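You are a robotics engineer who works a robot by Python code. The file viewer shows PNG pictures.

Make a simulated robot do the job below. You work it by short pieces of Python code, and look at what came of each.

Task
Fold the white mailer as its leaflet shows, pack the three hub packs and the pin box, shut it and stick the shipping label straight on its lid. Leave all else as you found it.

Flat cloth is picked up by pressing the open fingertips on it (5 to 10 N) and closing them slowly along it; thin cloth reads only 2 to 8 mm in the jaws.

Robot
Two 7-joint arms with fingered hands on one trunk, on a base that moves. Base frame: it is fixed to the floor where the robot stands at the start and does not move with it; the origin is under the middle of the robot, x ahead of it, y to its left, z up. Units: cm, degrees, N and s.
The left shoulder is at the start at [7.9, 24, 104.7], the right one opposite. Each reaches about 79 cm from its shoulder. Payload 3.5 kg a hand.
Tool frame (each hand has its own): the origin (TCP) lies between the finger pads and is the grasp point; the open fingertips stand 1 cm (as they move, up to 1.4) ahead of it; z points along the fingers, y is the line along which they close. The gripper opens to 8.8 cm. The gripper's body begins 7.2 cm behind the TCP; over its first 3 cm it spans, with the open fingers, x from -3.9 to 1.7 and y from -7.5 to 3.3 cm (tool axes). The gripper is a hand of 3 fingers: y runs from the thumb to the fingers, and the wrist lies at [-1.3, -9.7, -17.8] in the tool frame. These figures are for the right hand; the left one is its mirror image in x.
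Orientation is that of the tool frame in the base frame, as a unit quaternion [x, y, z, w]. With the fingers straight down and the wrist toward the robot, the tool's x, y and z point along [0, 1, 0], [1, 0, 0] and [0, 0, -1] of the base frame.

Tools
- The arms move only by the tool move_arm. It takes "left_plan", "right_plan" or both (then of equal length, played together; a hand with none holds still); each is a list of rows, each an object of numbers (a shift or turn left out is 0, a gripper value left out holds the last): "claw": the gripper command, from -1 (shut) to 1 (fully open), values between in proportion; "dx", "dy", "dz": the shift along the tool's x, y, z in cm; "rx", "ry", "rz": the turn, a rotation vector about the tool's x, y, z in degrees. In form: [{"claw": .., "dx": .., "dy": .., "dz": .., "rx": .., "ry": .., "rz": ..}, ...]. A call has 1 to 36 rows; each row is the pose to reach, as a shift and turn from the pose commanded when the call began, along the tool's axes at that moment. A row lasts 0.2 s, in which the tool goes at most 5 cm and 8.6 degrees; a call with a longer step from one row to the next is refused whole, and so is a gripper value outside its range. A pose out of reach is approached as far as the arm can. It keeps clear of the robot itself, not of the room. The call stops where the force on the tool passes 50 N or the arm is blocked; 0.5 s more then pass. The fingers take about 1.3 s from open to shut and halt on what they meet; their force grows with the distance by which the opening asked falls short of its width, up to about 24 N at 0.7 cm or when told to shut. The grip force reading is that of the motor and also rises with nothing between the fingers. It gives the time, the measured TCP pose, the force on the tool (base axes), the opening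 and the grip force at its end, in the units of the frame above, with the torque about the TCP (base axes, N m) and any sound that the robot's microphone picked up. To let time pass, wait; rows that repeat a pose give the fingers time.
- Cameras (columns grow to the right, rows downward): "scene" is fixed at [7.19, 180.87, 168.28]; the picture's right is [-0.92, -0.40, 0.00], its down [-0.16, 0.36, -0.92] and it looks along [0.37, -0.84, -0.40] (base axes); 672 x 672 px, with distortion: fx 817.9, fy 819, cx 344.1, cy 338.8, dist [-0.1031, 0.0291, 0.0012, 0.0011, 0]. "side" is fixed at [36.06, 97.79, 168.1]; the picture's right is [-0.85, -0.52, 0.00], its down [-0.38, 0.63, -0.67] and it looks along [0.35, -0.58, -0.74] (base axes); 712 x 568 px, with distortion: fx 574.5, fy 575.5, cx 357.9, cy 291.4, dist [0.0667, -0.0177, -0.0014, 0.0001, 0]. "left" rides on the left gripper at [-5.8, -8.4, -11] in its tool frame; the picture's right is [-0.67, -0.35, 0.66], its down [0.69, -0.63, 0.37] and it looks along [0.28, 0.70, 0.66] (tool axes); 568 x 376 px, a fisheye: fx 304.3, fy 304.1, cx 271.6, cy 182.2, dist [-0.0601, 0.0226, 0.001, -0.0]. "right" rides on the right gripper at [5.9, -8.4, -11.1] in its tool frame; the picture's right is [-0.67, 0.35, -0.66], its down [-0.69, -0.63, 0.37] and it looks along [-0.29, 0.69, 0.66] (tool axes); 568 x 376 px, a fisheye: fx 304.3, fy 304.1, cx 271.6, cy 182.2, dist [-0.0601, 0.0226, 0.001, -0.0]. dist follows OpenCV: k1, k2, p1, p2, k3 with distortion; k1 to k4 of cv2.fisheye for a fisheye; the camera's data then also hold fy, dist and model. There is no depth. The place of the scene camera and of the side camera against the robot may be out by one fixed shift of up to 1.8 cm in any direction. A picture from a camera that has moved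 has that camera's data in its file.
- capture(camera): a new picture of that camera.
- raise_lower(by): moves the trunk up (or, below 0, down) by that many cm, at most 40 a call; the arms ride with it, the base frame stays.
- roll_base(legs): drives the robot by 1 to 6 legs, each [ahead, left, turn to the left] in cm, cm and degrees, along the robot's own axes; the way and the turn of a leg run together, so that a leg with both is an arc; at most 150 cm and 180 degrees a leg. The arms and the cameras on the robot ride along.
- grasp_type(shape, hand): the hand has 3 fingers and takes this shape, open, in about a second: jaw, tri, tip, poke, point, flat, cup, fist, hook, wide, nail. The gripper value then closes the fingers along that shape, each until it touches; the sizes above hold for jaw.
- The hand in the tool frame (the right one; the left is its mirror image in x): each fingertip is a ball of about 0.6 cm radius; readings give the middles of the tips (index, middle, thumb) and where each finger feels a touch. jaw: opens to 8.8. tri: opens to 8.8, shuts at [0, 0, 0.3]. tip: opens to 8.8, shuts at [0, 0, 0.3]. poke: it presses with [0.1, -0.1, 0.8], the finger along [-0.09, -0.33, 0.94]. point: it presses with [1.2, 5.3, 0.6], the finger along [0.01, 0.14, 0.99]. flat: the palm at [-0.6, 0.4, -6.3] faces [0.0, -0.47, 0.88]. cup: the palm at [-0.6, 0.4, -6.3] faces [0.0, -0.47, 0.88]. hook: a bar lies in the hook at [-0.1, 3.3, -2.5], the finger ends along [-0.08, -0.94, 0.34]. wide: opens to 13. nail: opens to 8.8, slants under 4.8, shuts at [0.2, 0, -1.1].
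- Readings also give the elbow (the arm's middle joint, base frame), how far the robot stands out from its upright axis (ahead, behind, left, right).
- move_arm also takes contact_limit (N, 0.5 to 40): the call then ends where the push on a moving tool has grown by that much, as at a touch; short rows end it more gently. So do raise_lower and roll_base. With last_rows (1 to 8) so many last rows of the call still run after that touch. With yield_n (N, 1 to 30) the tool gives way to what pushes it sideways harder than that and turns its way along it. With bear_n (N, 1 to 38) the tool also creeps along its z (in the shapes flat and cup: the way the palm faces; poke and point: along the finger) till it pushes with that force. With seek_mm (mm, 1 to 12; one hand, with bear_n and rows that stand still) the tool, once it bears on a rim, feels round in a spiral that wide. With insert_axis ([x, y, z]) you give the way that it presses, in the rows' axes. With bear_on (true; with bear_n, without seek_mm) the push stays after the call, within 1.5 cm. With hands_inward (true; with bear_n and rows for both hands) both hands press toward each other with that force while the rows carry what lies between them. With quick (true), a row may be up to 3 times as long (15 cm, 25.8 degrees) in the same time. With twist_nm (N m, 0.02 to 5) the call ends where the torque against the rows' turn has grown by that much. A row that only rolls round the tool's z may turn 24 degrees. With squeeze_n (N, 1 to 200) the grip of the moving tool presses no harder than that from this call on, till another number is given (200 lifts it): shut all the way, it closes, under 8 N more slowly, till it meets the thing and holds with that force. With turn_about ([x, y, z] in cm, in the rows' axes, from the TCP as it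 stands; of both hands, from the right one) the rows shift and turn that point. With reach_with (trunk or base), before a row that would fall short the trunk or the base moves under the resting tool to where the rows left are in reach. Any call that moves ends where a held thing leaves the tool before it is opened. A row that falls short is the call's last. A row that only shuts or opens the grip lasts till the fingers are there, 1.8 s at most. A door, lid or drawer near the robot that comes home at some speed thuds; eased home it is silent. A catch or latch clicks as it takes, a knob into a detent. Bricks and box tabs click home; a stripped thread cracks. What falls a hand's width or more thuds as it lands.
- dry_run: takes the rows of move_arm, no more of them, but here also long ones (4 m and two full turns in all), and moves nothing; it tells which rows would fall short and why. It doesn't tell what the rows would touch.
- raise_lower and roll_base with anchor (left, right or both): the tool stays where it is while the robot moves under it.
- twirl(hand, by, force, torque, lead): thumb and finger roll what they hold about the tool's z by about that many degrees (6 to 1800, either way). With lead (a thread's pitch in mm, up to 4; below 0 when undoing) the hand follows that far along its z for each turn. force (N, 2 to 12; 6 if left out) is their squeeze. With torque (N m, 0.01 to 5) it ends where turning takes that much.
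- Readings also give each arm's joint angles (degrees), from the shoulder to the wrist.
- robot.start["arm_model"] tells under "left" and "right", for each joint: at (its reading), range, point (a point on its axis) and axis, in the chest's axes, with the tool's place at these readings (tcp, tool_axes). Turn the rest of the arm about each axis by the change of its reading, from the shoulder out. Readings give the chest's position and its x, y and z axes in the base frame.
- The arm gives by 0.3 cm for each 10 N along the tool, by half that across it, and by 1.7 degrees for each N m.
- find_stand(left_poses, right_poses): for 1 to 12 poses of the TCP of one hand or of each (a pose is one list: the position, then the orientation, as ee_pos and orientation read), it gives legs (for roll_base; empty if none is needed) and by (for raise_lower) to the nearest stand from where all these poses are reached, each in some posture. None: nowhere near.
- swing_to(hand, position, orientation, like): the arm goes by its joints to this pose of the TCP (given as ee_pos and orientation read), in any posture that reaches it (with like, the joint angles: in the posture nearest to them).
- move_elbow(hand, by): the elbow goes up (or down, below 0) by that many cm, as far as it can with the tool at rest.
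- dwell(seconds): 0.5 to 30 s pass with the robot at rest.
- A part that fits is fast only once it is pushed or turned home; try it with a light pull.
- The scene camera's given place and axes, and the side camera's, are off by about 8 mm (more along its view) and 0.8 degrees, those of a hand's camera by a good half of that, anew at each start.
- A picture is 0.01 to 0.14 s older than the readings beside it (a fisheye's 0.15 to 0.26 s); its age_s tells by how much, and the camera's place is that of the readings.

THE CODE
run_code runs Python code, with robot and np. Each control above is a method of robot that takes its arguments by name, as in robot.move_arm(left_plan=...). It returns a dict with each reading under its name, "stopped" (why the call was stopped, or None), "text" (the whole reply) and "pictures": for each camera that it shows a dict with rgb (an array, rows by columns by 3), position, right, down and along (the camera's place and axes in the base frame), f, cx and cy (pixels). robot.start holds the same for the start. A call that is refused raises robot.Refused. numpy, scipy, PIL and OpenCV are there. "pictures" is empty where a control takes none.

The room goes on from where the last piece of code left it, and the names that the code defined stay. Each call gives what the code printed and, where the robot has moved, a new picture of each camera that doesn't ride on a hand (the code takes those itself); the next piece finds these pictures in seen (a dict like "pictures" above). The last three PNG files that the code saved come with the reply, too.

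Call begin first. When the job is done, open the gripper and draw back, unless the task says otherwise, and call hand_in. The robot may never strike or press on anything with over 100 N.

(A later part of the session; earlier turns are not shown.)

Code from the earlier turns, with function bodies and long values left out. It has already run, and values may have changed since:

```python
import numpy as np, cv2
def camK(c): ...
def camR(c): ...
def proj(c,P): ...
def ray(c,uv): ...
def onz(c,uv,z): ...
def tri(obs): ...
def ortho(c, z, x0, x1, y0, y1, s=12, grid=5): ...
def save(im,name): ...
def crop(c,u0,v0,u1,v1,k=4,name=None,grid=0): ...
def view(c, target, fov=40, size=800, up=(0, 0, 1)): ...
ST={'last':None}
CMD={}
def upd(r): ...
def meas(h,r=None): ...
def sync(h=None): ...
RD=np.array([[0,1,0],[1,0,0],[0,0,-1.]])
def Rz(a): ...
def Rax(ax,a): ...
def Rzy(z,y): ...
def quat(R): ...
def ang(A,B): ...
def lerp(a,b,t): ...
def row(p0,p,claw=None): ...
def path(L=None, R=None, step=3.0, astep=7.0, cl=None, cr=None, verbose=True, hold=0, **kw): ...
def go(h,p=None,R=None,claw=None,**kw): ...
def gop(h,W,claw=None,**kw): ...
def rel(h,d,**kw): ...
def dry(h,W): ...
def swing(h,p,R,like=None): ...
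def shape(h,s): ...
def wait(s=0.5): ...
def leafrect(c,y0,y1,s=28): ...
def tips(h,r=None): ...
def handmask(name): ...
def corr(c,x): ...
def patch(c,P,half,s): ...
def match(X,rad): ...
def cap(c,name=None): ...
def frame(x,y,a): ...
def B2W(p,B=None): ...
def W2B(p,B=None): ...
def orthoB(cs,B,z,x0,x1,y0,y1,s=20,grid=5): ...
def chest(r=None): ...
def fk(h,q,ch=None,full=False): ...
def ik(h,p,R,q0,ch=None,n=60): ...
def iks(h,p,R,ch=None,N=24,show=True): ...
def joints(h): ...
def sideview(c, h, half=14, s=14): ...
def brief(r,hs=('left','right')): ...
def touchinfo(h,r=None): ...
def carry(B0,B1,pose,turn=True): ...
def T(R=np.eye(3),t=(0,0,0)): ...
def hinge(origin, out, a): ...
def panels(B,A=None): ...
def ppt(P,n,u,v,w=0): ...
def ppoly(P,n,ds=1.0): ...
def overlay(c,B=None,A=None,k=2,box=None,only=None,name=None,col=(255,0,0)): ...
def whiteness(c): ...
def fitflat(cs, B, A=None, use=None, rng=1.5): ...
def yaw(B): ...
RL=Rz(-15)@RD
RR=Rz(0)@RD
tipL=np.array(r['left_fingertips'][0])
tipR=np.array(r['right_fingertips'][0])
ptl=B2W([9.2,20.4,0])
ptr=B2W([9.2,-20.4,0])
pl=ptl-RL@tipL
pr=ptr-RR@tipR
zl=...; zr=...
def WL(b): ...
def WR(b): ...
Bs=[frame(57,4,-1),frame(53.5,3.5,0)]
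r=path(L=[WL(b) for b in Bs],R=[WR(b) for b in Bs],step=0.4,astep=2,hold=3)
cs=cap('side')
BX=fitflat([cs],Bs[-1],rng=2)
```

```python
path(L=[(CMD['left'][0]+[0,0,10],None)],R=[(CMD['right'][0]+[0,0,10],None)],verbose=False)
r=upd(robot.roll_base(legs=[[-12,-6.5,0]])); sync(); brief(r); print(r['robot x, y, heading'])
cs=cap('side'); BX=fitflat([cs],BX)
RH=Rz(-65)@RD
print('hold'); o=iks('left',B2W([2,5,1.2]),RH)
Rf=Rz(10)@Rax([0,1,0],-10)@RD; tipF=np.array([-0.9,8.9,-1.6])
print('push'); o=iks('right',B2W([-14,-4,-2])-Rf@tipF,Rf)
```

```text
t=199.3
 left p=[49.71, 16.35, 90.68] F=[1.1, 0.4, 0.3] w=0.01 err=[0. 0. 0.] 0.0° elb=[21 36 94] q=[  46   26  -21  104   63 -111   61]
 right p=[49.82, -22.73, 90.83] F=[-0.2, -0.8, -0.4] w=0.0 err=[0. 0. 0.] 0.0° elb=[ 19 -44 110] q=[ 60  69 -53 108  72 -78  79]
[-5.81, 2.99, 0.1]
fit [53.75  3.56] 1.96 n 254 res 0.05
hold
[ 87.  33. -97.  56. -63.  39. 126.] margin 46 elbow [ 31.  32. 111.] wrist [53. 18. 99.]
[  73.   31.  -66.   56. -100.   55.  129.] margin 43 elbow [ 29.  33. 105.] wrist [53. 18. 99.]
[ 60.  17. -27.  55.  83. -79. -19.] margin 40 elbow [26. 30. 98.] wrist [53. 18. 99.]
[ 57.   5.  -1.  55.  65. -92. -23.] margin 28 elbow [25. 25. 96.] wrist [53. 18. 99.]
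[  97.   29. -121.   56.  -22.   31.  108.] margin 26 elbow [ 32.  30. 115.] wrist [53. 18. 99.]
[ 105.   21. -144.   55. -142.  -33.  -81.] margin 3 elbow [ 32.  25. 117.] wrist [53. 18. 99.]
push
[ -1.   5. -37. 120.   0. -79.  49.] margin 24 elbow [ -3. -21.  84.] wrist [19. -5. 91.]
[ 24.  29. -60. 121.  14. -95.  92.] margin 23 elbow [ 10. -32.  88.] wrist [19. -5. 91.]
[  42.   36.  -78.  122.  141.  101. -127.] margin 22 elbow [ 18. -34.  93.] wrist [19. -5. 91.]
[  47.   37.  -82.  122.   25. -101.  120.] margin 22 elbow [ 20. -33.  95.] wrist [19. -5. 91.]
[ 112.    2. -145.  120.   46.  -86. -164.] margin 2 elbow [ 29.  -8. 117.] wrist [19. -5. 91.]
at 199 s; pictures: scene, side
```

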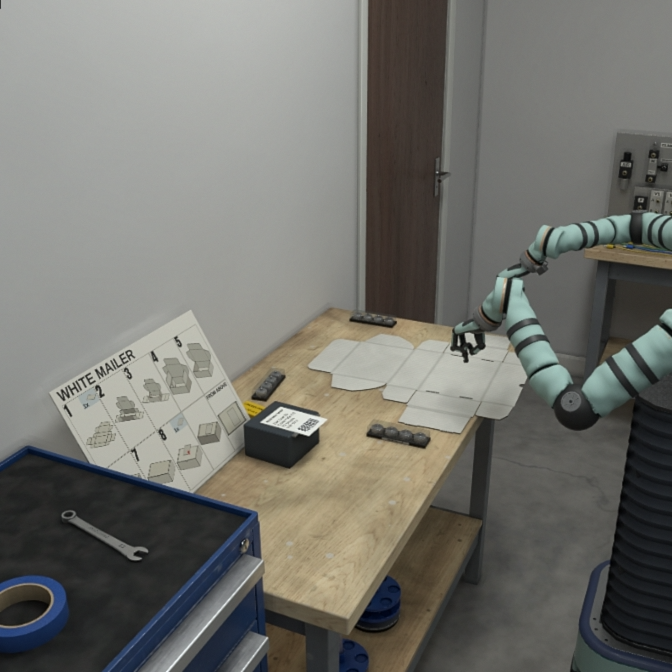

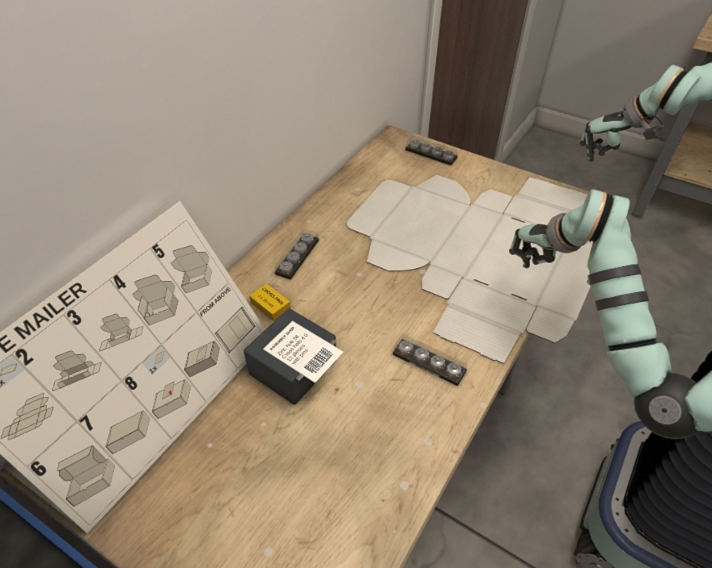

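```python
def press(h,p,R,F=6,z0=None,dz=0.15,n=12,d=(0,0,-1)):
    # step along d from p until the force against d reaches F
    p=np.array(p,float); d=np.array(d,float)
    for i in range(n):
        r=go(h,p,R,hold=3,verbose=False); f=-np.array(r[h+'_mean force'])@d
        if f>=F or r['stopped']: break
        p=p+d*(dz if f>1 else dz*1.5)
    brief(r,[h]); return r
shape('left','jaw'); shape('right','flat')
RH=BX[1]@Rz(-80)@RD
go('left',B2W([1.5,0.5,8]),RH); go('left',B2W([1.5,0.5,2]),RH)
press('left',B2W([1.5,0.5,1.2]),RH,F=8)
Rf=BX[1]@Rz(5)@Rax([0,1,0],-10)@RD
tipF=np.array(ST['last']['right_fingertips'][1]); print(tipF)
def TF(pb): return (B2W(pb)-Rf@tipF,Rf)
gop('right',[TF([-14,-14,9]),TF([-18.5,-3,5]),TF([-18.5,-3,-2.2]),TF([-13.7,-3,-2.2])],step=2)
cl_=cap('left','l.png'); cr_=cap('right','r.png')
```

```text
left jaw [[-0.35, 4.58, 0.3], [0.9, 4.63, 0.4], [0.08, -4.57, 0.33]] None
right flat [[0.82, 7.71, -1.63], [-0.86, 8.59, -1.37], [3.78, 4.54, -3.78]] None
t=203.7
 left p=[55.27, 4.15, 88.01] F=[0.1, 0.3, 0.2] w=8.18 err=[ 0.04  0.04 -0.04] 0.2° elb=[ 29  26 102] q=[ 69  13 -23  53  91 -93 -21]
t=205.3
 left p=[55.16, 4.06, 82.11] F=[0.5, 0.4, 0.2] w=8.18 err=[-0.07 -0.05  0.06] 0.2° elb=[ 28  25 100] q=[ 66  10 -23  45  87 -86 -30]
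t=209.3
 left p=[55.13, 4.12, 81.19] F=[-0.84, 1.21, 9.9] w=8.17 err=[-0.1   0.01  0.47] 1.0° elb=[ 28  25 100] q=[ 66  10 -23  43  86 -83 -34]
  left_touch: [None, [0.82, 5.15, 0.85], None]
[-0.88  8.89 -1.6 ]
t=215.7
 right p=[31.34, 0.07, 74.74] F=[0.3, -1.3, -0.9] w=0.0 err=[-0.3   0.13  0.01] 0.5° elb=[  8 -29  86] q=[ 20  22 -57 118  10 -97  89]
  left_touch: [None, [0.74, 5.35, 0.89], None]
at 216 s; pictures: scene, side, l.png, r.png
```

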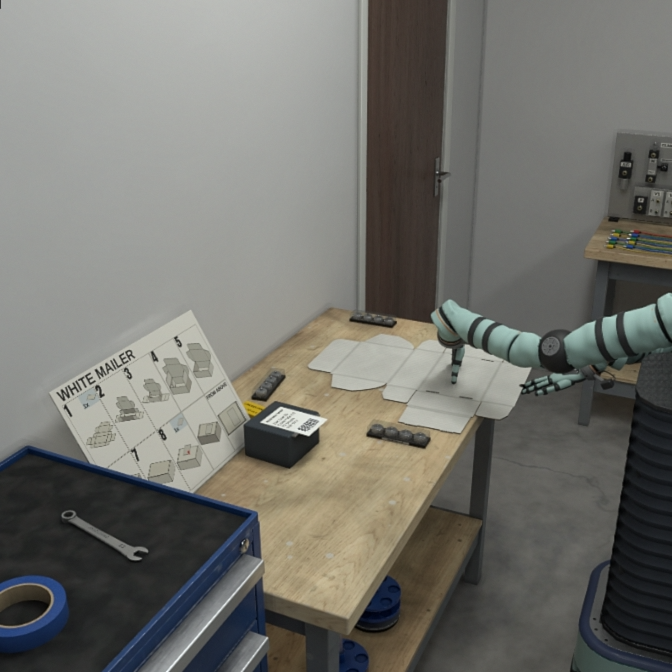

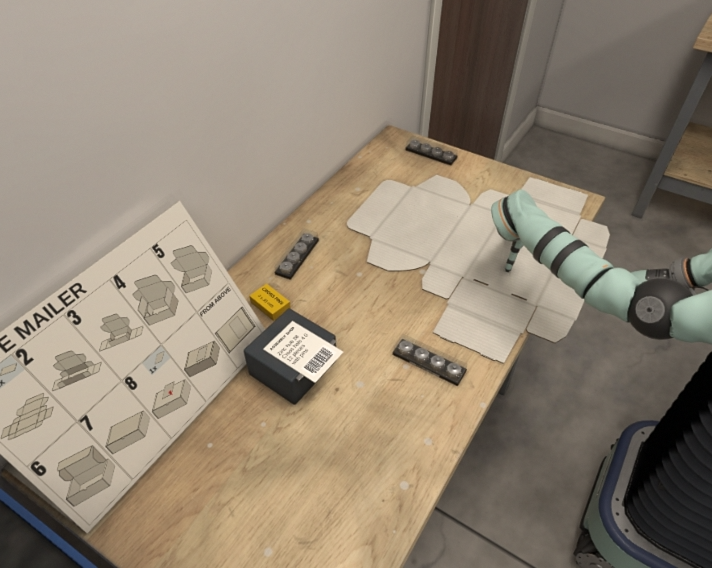

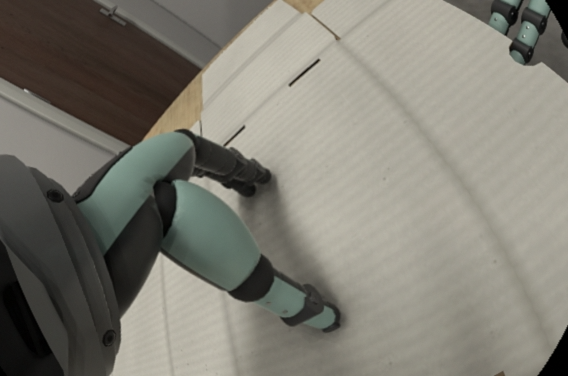

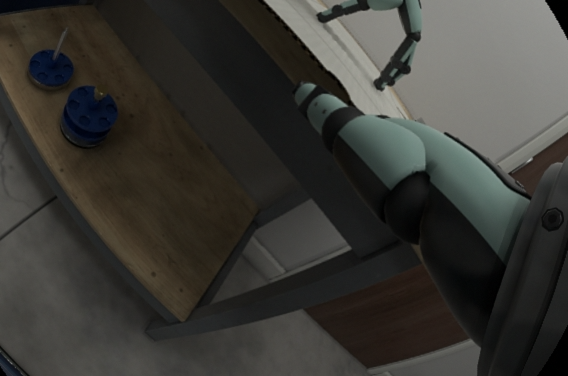

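```python
RH=RH@Rax([1,0,0],-2.0); r=go('left',None,RH,hold=3)
def arcF(th,rad=5.8,off=0.65,y=-3):
    t=np.radians(th); return TF([-7.7-rad*np.cos(t)-off*np.sin(t),y,0.14+rad*np.sin(t)-off*np.cos(t)])
prev=-10
for th in [10,30,50,70,90]:
    r=gop('right',[arcF(a) for a in np.linspace(prev,th,5)[1:]],verbose=False,hold=5); prev=th
    print(th,r['right_mean force'],r['left_mean force'],r.get('right_touch'))
c1=cap('left'); s1=cap('side')
gop('right',[arcF(a) for a in np.linspace(90,20,12)[1:]],hold=3)
c2=cap('left'); s2=cap('side')
save(np.hstack([overlay(c1,A=dict(F=90),k=1.5),overlay(c2,A=dict(F=60),k=1.5)]),'o.png')
save(np.hstack([overlay(s1,A=dict(F=90),k=3,box=(400,150,680,400)),overlay(s2,A=dict(F=60),k=3,box=(400,150,680,400))]),'o2.png')
```

```text
t=219.2
 left p=[55.1, 4.17, 81.14] F=[-0.25, -0.84, 7.19] w=8.18 err=[-0.13  0.06  0.42] 0.3° elb=[ 27  25 100] q=[ 66  10 -22  43  87 -83 -35]
  left_touch: [None, [0.75, 5.22, 1.06], [-0.01, -5.14, 0.56]]
10 [-0.74, -0.66, -2.73] [0.58, 1.71, 8.71] [None, [-0.91, 7.78, -3.47], None]
30 [-0.95, 0.04, -4.14] [1.16, 1.9, 12.52] [None, [-0.9, 8.14, -3.58], None]
50 [-2.67, -1.31, -4.13] [1.84, 0.55, 12.07] [None, [-0.8, 8.88, -3.84], None]
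70 [-3.84, -1.01, -2.34] [2.92, 0.38, 7.99] [None, [-1.29, 9.55, -1.35], None]
90 [-3.1, -0.64, -1.17] [2.7, 0.43, 8.11] [None, [-1.15, 9.68, -1.89], None]
t=233.7
 right p=[31.78, -0.17, 78.44] F=[-0.13, 0.17, -0.05] w=0.0 err=[-0.18 -0.12 -0.  ] 0.3° elb=[  8 -28  86] q=[  20   19  -53  124   15 -104   86]
  left_touch: [None, [0.81, 5.22, 0.91], [-0.32, -5.16, 0.61]]
at 234 s; pictures: scene, side, o.png, o2.png
```

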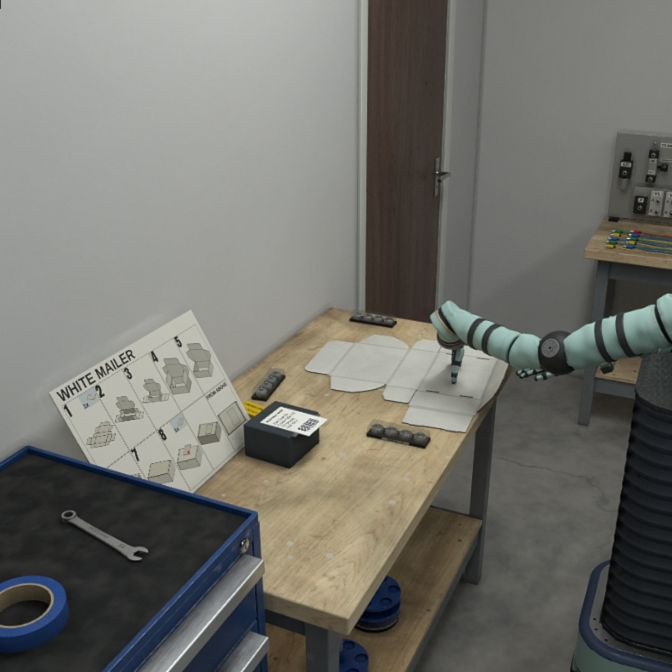

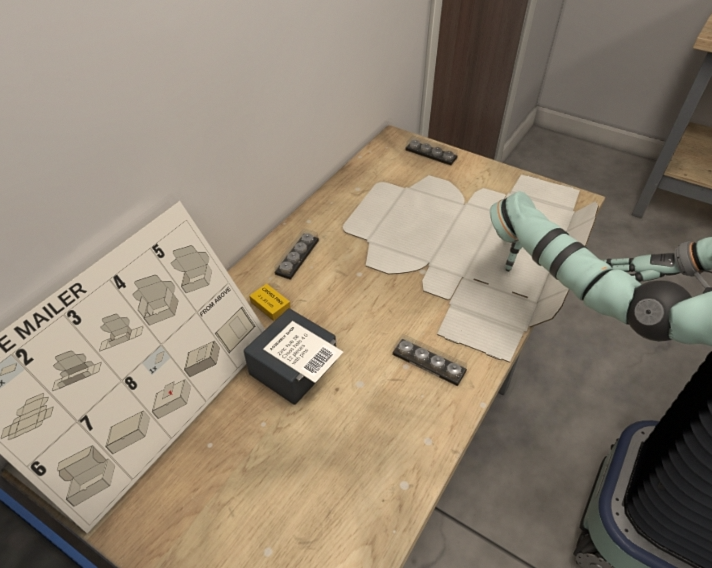

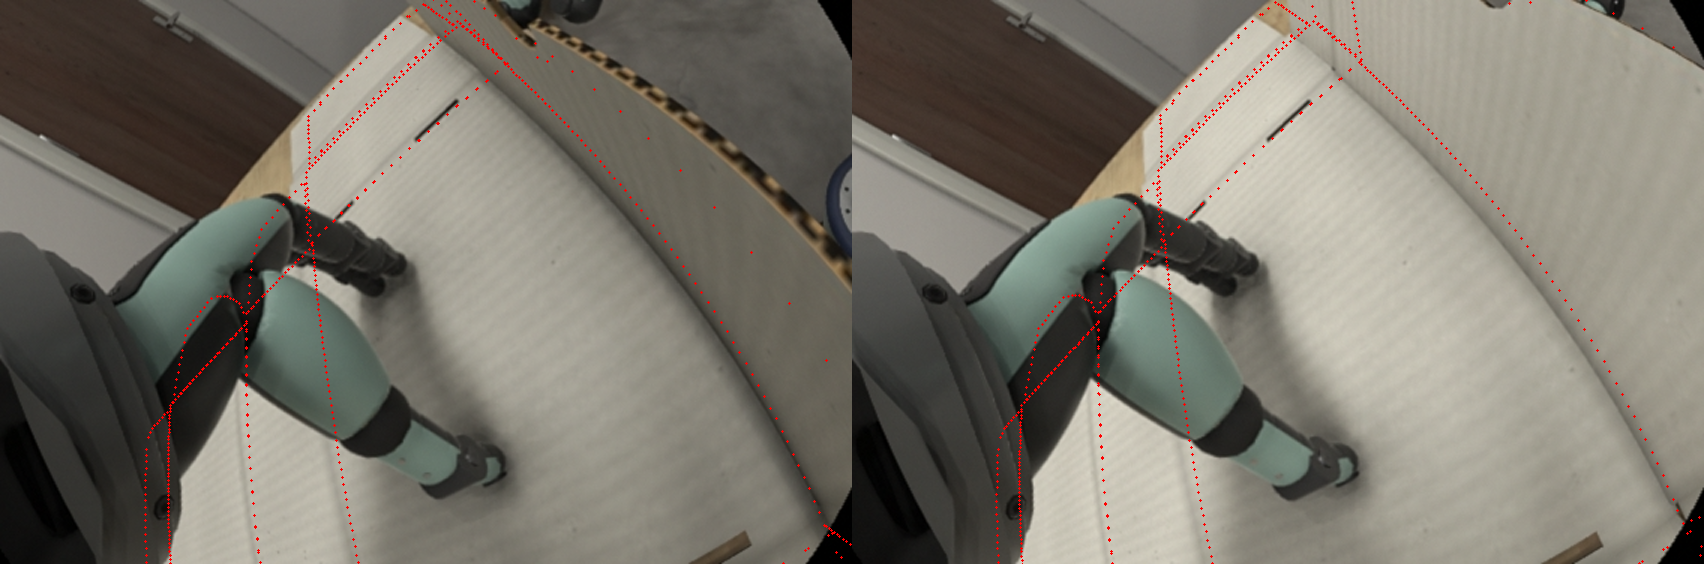

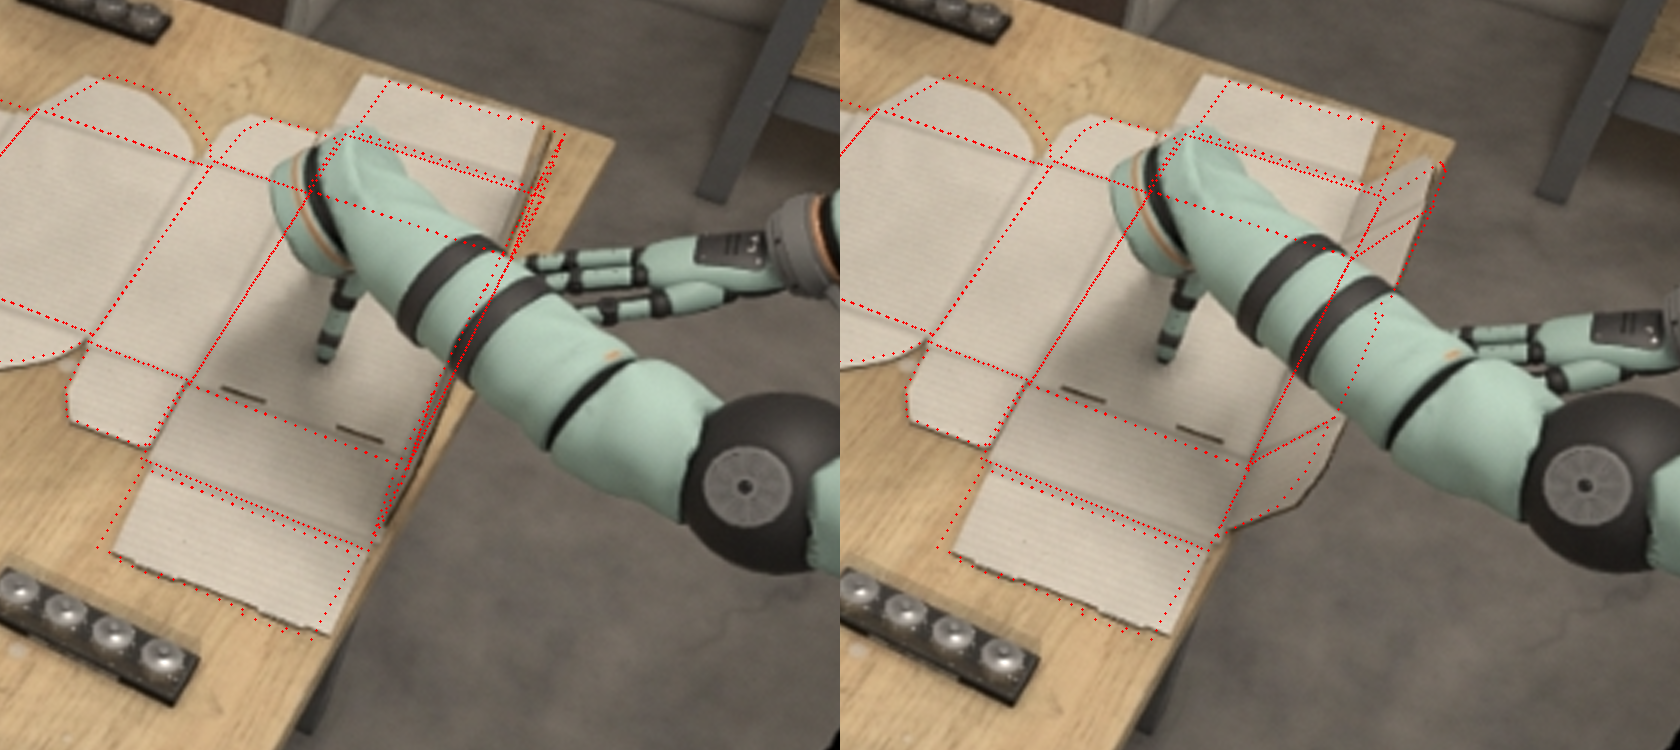

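```python
flat=['K','KL','KR','D','WL','WR','U','IL','IR','SL','SR']
BX=fitflat([s2],BX,use=flat,rng=2.2)
def angle_from(c,uv,name,key,uvp,A,B=None,rng=(-30,200)):
    best=[]
    for a in np.arange(*rng,0.5):
        P=panels(B or BX,dict(A,**{key:a})); best.append((np.linalg.norm(proj(c,ppt(P,name,*uvp))-uv),a))
    return min(best)
save(np.hstack([overlay(s1,A=dict(F=82),k=3,box=(400,150,680,400)),overlay(s2,A=dict(F=52),k=3,box=(400,150,680,400))]),'o2.png')
save(np.hstack([overlay(c1,A=dict(F=82),k=1.5),overlay(c2,A=dict(F=52),k=1.5)]),'o.png')
```

```text
fit [54.43  3.18] 5.05 n 252 res 0.05
at 234 s; pictures: o2.png, o.png
```

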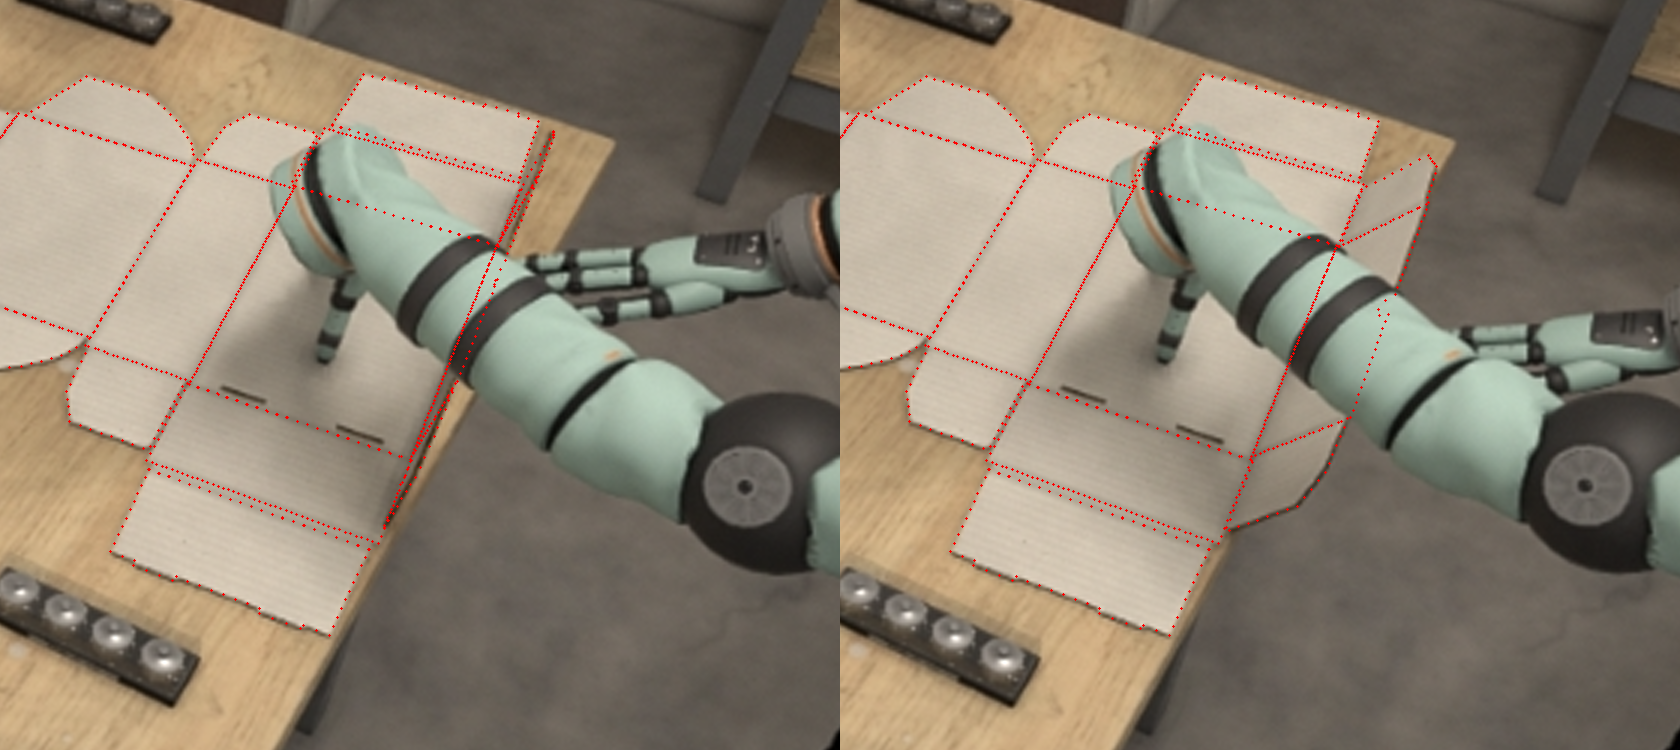

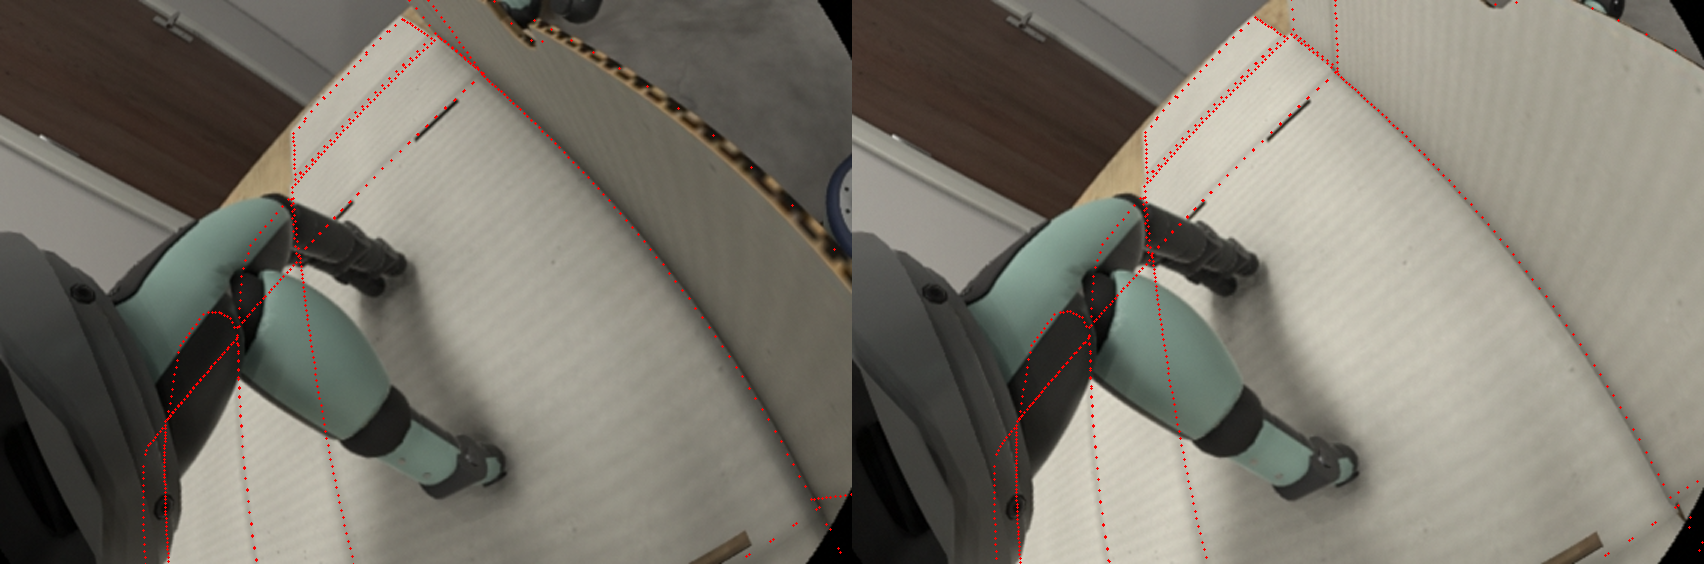

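```python
r=rel('left',[0,0,-0.3],hold=3)
print(W2B(tips('left')))
Rf=BX[1]@Rz(5)@Rax([0,1,0],-5)@RD
gop('right',[arcF(25,y=-0.5)],verbose=False)
r=gop('right',[arcF(a,y=-0.5,rad=5.6) for a in np.linspace(30,122,20)],hold=2)
c1=cap('left'); s1=cap('side')
gop('right',[arcF(a,y=-0.5,rad=5.6) for a in np.linspace(120,55,8)],hold=2)
c2=cap('left'); s2=cap('side')
BX=fitflat([s2],BX,use=flat,rng=1.5)
save(np.hstack([overlay(s1,A=dict(F=120),k=3,box=(400,150,680,400)),overlay(s2,A=dict(F=90),k=3,box=(400,150,680,400))]),'o2.png')
save(np.hstack([overlay(c1,A=dict(F=120),k=1.5),overlay(c2,A=dict(F=90),k=1.5)]),'o.png')
```

```text
t=236.7
 left p=[55.23, 4.14, 81.08] F=[0.29, 0.99, 14.7] w=7.71 err=[0.   0.03 0.66] 0.4° elb=[ 28  25 100] q=[ 66  10 -22  42  87 -83 -35]
  left_touch: [None, [0.73, 5.2, 1.03], [-0.37, -5.19, 0.6]]
[[ 0.96100599 -4.01645008  0.93675331]
 [ 2.35263679 -3.94963417  0.87351306]
 [ 0.29062861  5.60221372  0.8555066 ]]
t=242.2
 right p=[40.17, 1.53, 82.94] F=[-3.52, 0.17, 1.1] w=0.0 err=[-0.3  -0.04  0.03] 0.5° elb=[ 15 -24  88] q=[  34   13  -40  113   34 -109   77]
  left_touch: [None, [0.75, 5.25, 0.87], [-0.43, -5.22, 0.58]]
  right_touch: [None, [-1.15, 9.7, -1.98], None]
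t=244.6
 right p=[34.0, 1.03, 82.2] F=[-0.24, -0.18, -0.29] w=0.0 err=[-0.34  0.01  0.16] 0.3° elb=[ 11 -25  86] q=[  25   14  -45  123   30 -115   81]
  left_touch: [None, [0.77, 5.24, 1.02], [-0.37, -5.21, 0.76]]
fit [54.44  3.18] 5.07 n 248 res 0.05
at 245 s; pictures: scene, side, o2.png, o.png
```

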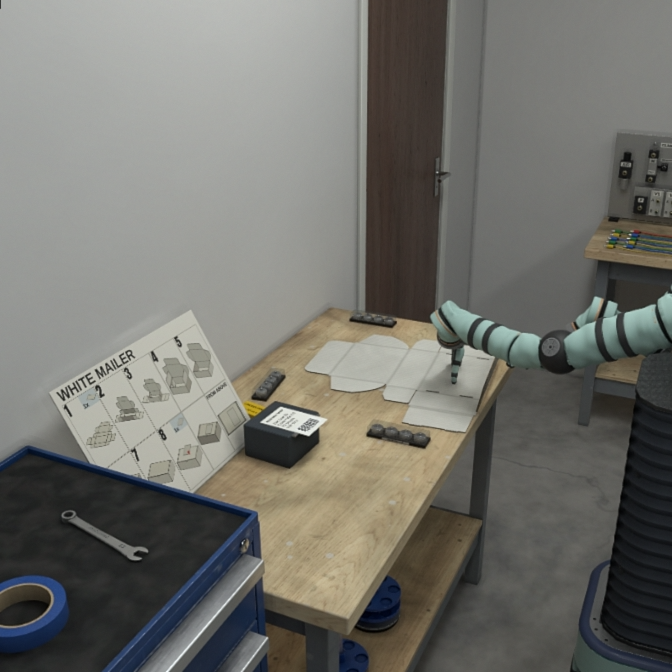

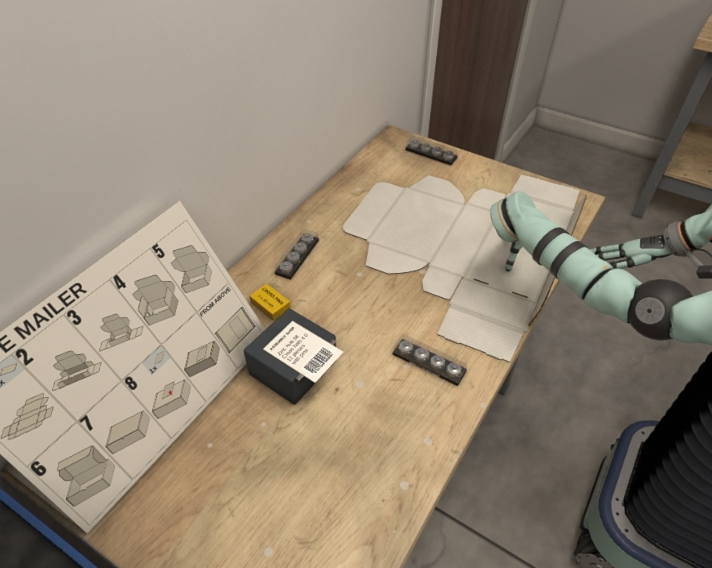

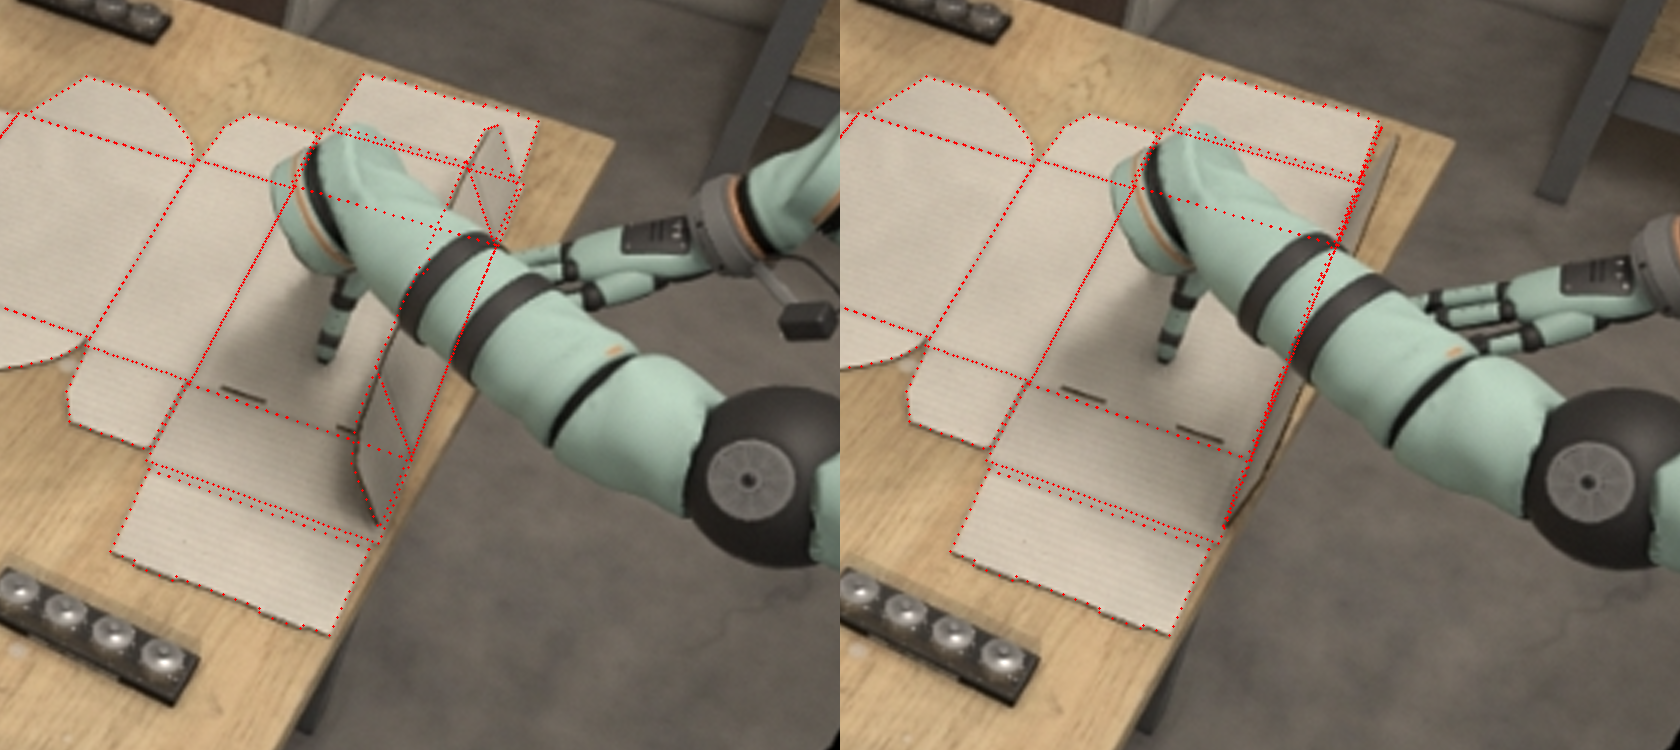

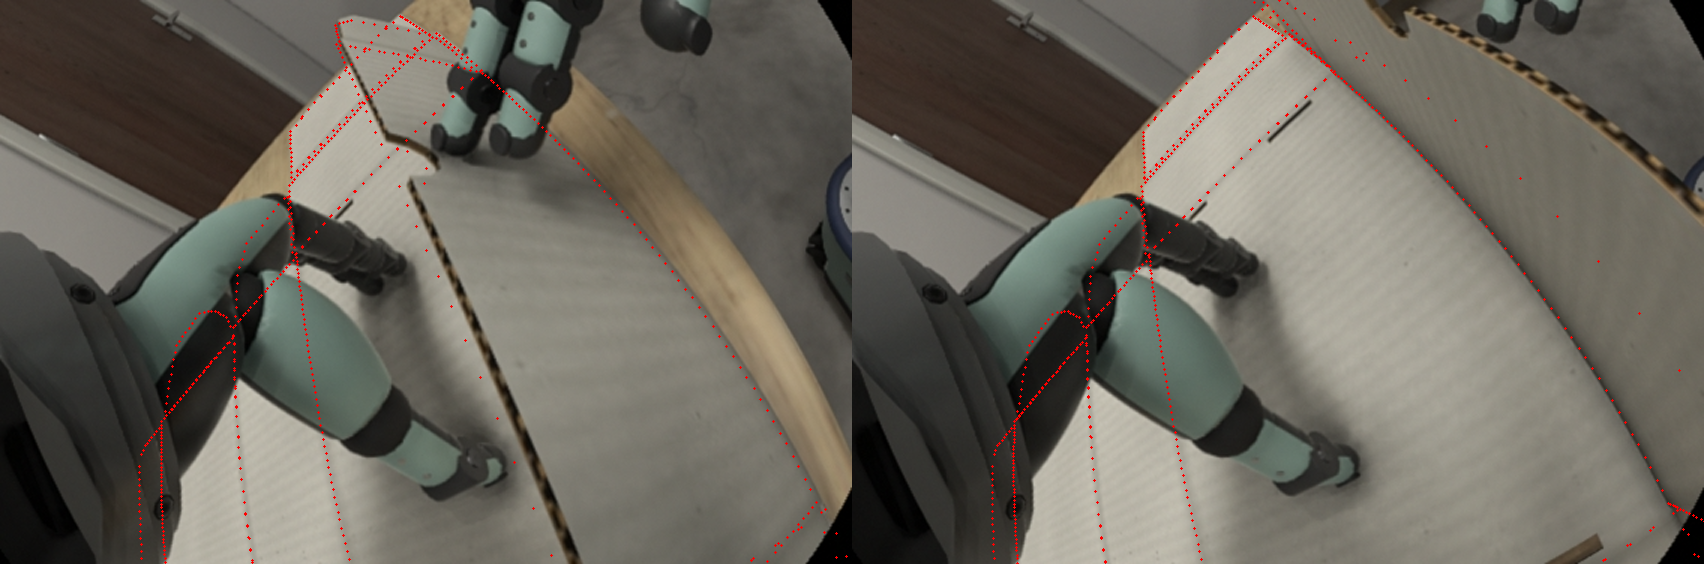

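```python
def fan(c,name,key,A,angs,seg,k=2,B=None,im=None):
    if im is None: im=cv2.resize(c['rgb'],None,fx=k,fy=k,interpolation=cv2.INTER_CUBIC)
    cols=[(255,0,0),(0,160,0),(0,0,255),(255,0,255),(255,140,0),(0,170,170)]
    for i,a in enumerate(angs):
        P=panels(B or BX,dict(A,**{key:a})); s0,s1=np.array(seg,float)
        uv=proj(c,np.array([ppt(P,name,*(s0+(s1-s0)*t)) for t in np.linspace(0,1,40)]))
        vis=[q for q in uv if 5<q[0]<c['rgb'].shape[1]-15 and 10<q[1]<c['rgb'].shape[0]-5]
        for q in vis: cv2.circle(im,(int((q[0]+.5)*k),int((q[1]+.5)*k)),1,cols[i%6],-1)
        if vis:
            q=vis[(len(vis)*(2+i%4))//7]; cv2.putText(im,'%g'%a,(int(q[0]*k),int(q[1]*k)),0,0.5,cols[i%6],1)
    return im
pH=CMD['left'][0].copy()
rel('left',[0,0,1.5],verbose=False); go('left',pH+BX[1]@[2,0,1.5],verbose=False); go('left',pH+BX[1]@[2,0,0],hold=2,step=0.5)
Rf=BX[1]@Rz(5)@Rax([0,1,0],5)@RD
r=gop('right',[arcF(a,y=-0.5,rad=5.6) for a in np.linspace(60,138,14)],hold=10)
c1=cap('left'); s1=cap('side')
gop('right',[arcF(a,y=-0.5,rad=5.6) for a in np.linspace(135,60,8)],hold=2)
c2=cap('left'); s2=cap('side')
BX=fitflat([s2],BX,use=flat,rng=1.5)
save(np.hstack([fan(c1,'F','F',{},[125,130,135,140],[(7.8,-11),(7.8,11)],k=1.5),fan(c2,'F','F',{},[80,85,90,95,100],[(7.8,-11),(7.8,11)],k=1.5)]),'o.png')
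```

```text
t=249.8
 left p=[57.22, 4.17, 81.02] F=[-0.54, 0.09, 15.5] w=8.68 err=[-0.   -0.11  0.59] 0.2° elb=[ 29  22 104] q=[ 74   7 -20  25  88 -78 -46]
  left_touch: [None, [0.84, 5.17, 0.86], [0.04, -5.24, 0.52]]
t=255.3
 right p=[41.31, 1.5, 83.78] F=[-4.29, -0.48, 2.14] w=0.0 err=[-0.2  -0.13  0.18] 0.9° elb=[ 20 -23  91] q=[  42   14  -39  106   51 -118   84]
  left_touch: [None, [0.77, 5.36, 0.91], [-0.34, -5.61, 0.64]]
  right_touch: [None, [-1.15, 9.71, -1.81], None]
t=258.2
 right p=[34.34, 0.83, 83.75] F=[-0.05, 0.1, -0.25] w=0.0 err=[-0.11 -0.17 -0.15] 0.2° elb=[ 15 -24  88] q=[  34   13  -41  120   54 -132   92]
  left_touch: [None, [0.78, 5.32, 0.94], [-0.29, -5.63, 0.54]]
fit [54.46  3.18] 5.09 n 237 res 0.04
at 258 s; pictures: scene, side, o.png
```

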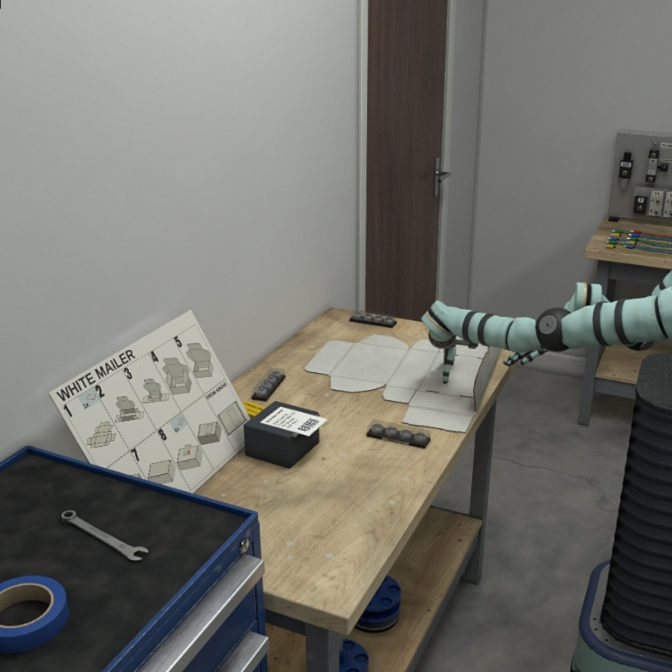

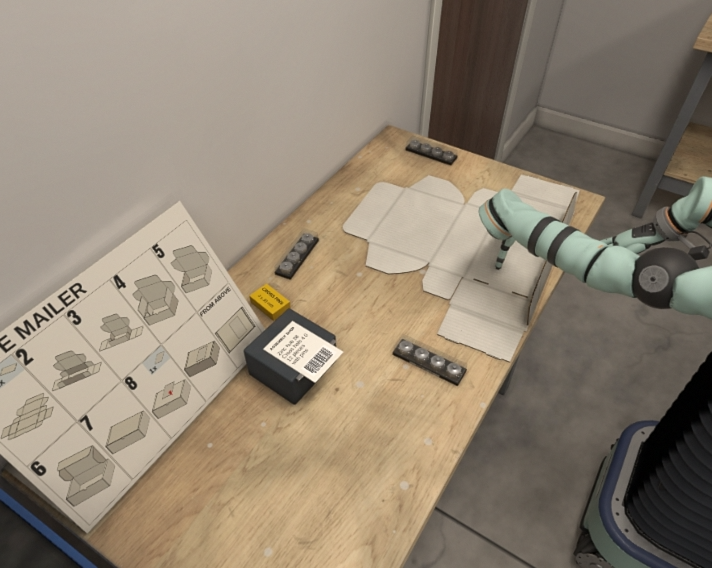

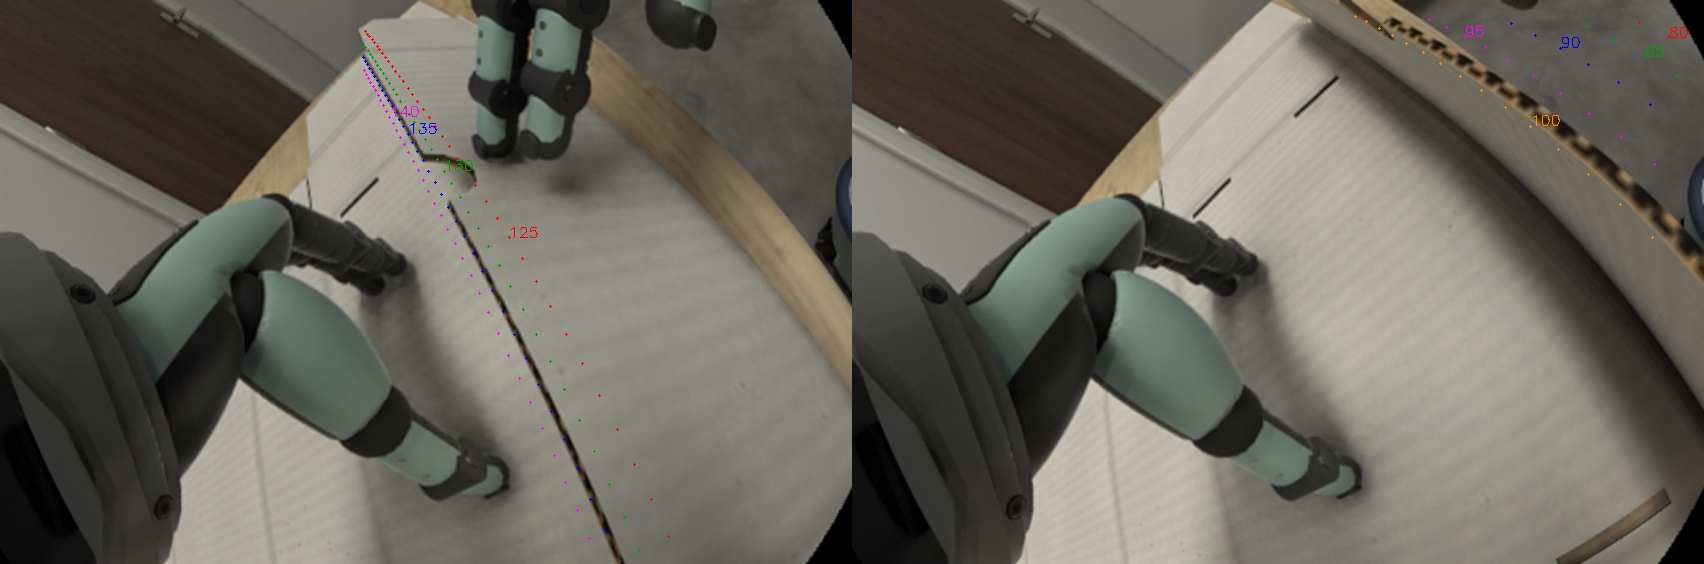

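```python
wait(20); c3=cap('left')
save(np.hstack([fan(c2,'F','F',{},[90,94,98,102],[(7.8,-11),(7.8,11)],k=1.5),fan(c3,'F','F',{},[90,94,98,102],[(7.8,-11),(7.8,11)],k=1.5)]),'o.png')
```

```text
at 280 s; pictures: scene, side, o.png
```

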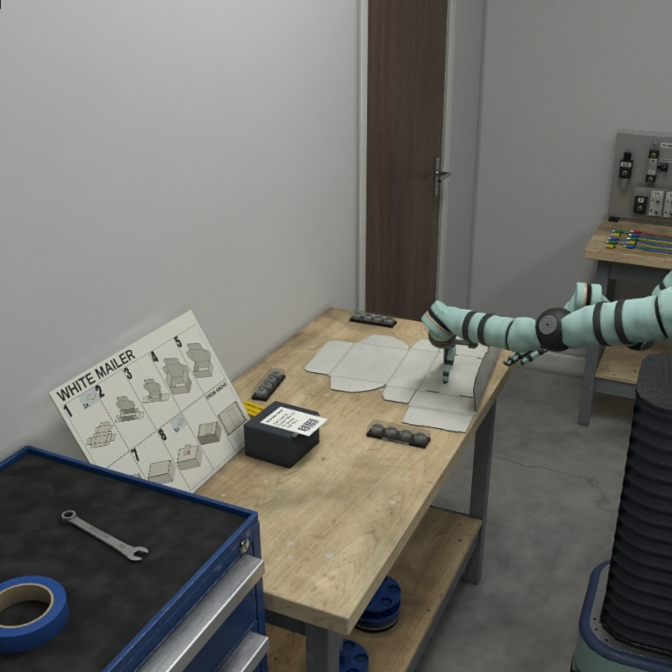

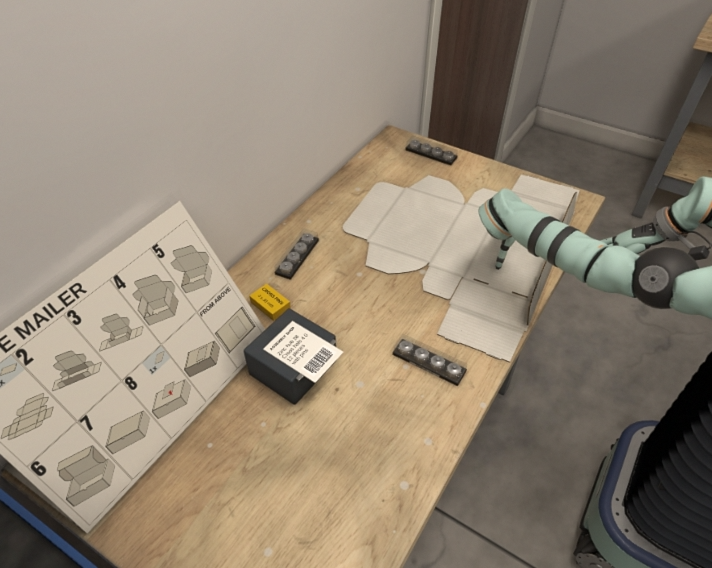

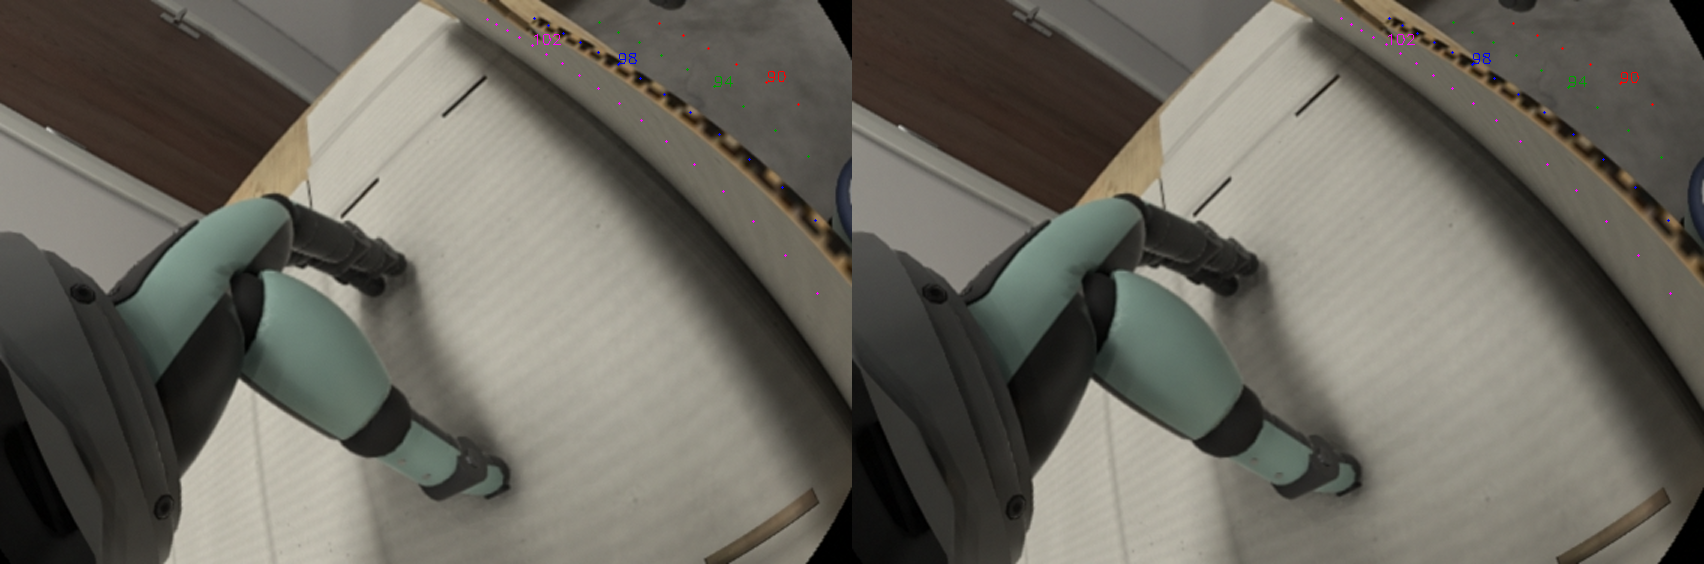

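```python
go('right',CMD['right'][0]+[-3,-4,9],verbose=False)
shape('right','poke'); wait(0.7); tipP=np.array([0.15,0.0,0.3])
Rp=BX[1]@Rz(10)@RD
def TP(pb): return (B2W(pb)-Rp@tipP,Rp)
def arcFi(th,rad=6.3,off=0.7,y=-3.5):
    t=np.radians(th); return TP([-7.7-rad*np.cos(t)+off*np.sin(t),y,0.14+rad*np.sin(t)+off*np.cos(t)])
gop('right',[TP([-10,-5,12]),TP([-4.8,-3.5,11]),TP([-4.8,-3.5,6.3])],step=2)
r=gop('right',[arcFi(a) for a in np.linspace(98,65,7)],hold=3)
c1=cap('left')
for i in range(4):
    r=wait(2); print(r['right_mean force'])
gop('right',[arcFi(a) for a in np.linspace(70,105,4)]+[TP([-4.8,-3.5,6.3])],hold=2)
c2=cap('left')
save(np.hstack([fan(c1,'F','F',{},[60,65,70,75],[(7.8,-11),(7.8,11)],k=1.5),fan(c2,'F','F',{},[86,90,94,98],[(7.8,-11),(7.8,11)],k=1.5)]),'o.png')
```

```text
right poke [[0.2, 0.38, 0.33], [-0.76, -0.32, -3.39], [1.02, 0.15, -3.2]] None
t=288.3
 right p=[49.93, -0.89, 86.45] F=[0.3, -0.1, 0.5] w=0.0 err=[-0.09 -0.01 -0.2 ] 0.5° elb=[ 24 -26  96] q=[ 53  22 -37  95  54 -99  68]
  left_touch: [None, [0.86, 5.2, 0.88], [-0.29, -5.5, 0.58]]
t=290.5
 right p=[44.93, -1.32, 86.53] F=[1.76, -0.18, 0.08] w=0.0 err=[-0.19 -0.    0.03] 0.4° elb=[ 22 -28  94] q=[  47   24  -38  107   56 -108   76]
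  left_touch: [None, [0.78, 5.27, 0.9], [-0.3, -5.5, 0.65]]
  right_touch: [[0.28, -0.38, 0.43], None, None]
[1.28, -0.03, -0.15]
[0.69, 0.02, 0.67]
[0.71, -0.05, 0.38]
[0.88, -0.05, 0.33]
t=300.1
 right p=[49.97, -0.93, 86.72] F=[0.03, -0.12, 0.44] w=0.0 err=[-0.05 -0.05  0.07] 0.4° elb=[ 24 -26  96] q=[  53   22  -37   95   54 -100   68]
  left_touch: [None, [0.77, 5.21, 0.91], [-0.29, -5.54, 0.6]]
at 300 s; pictures: scene, side, o.png
```

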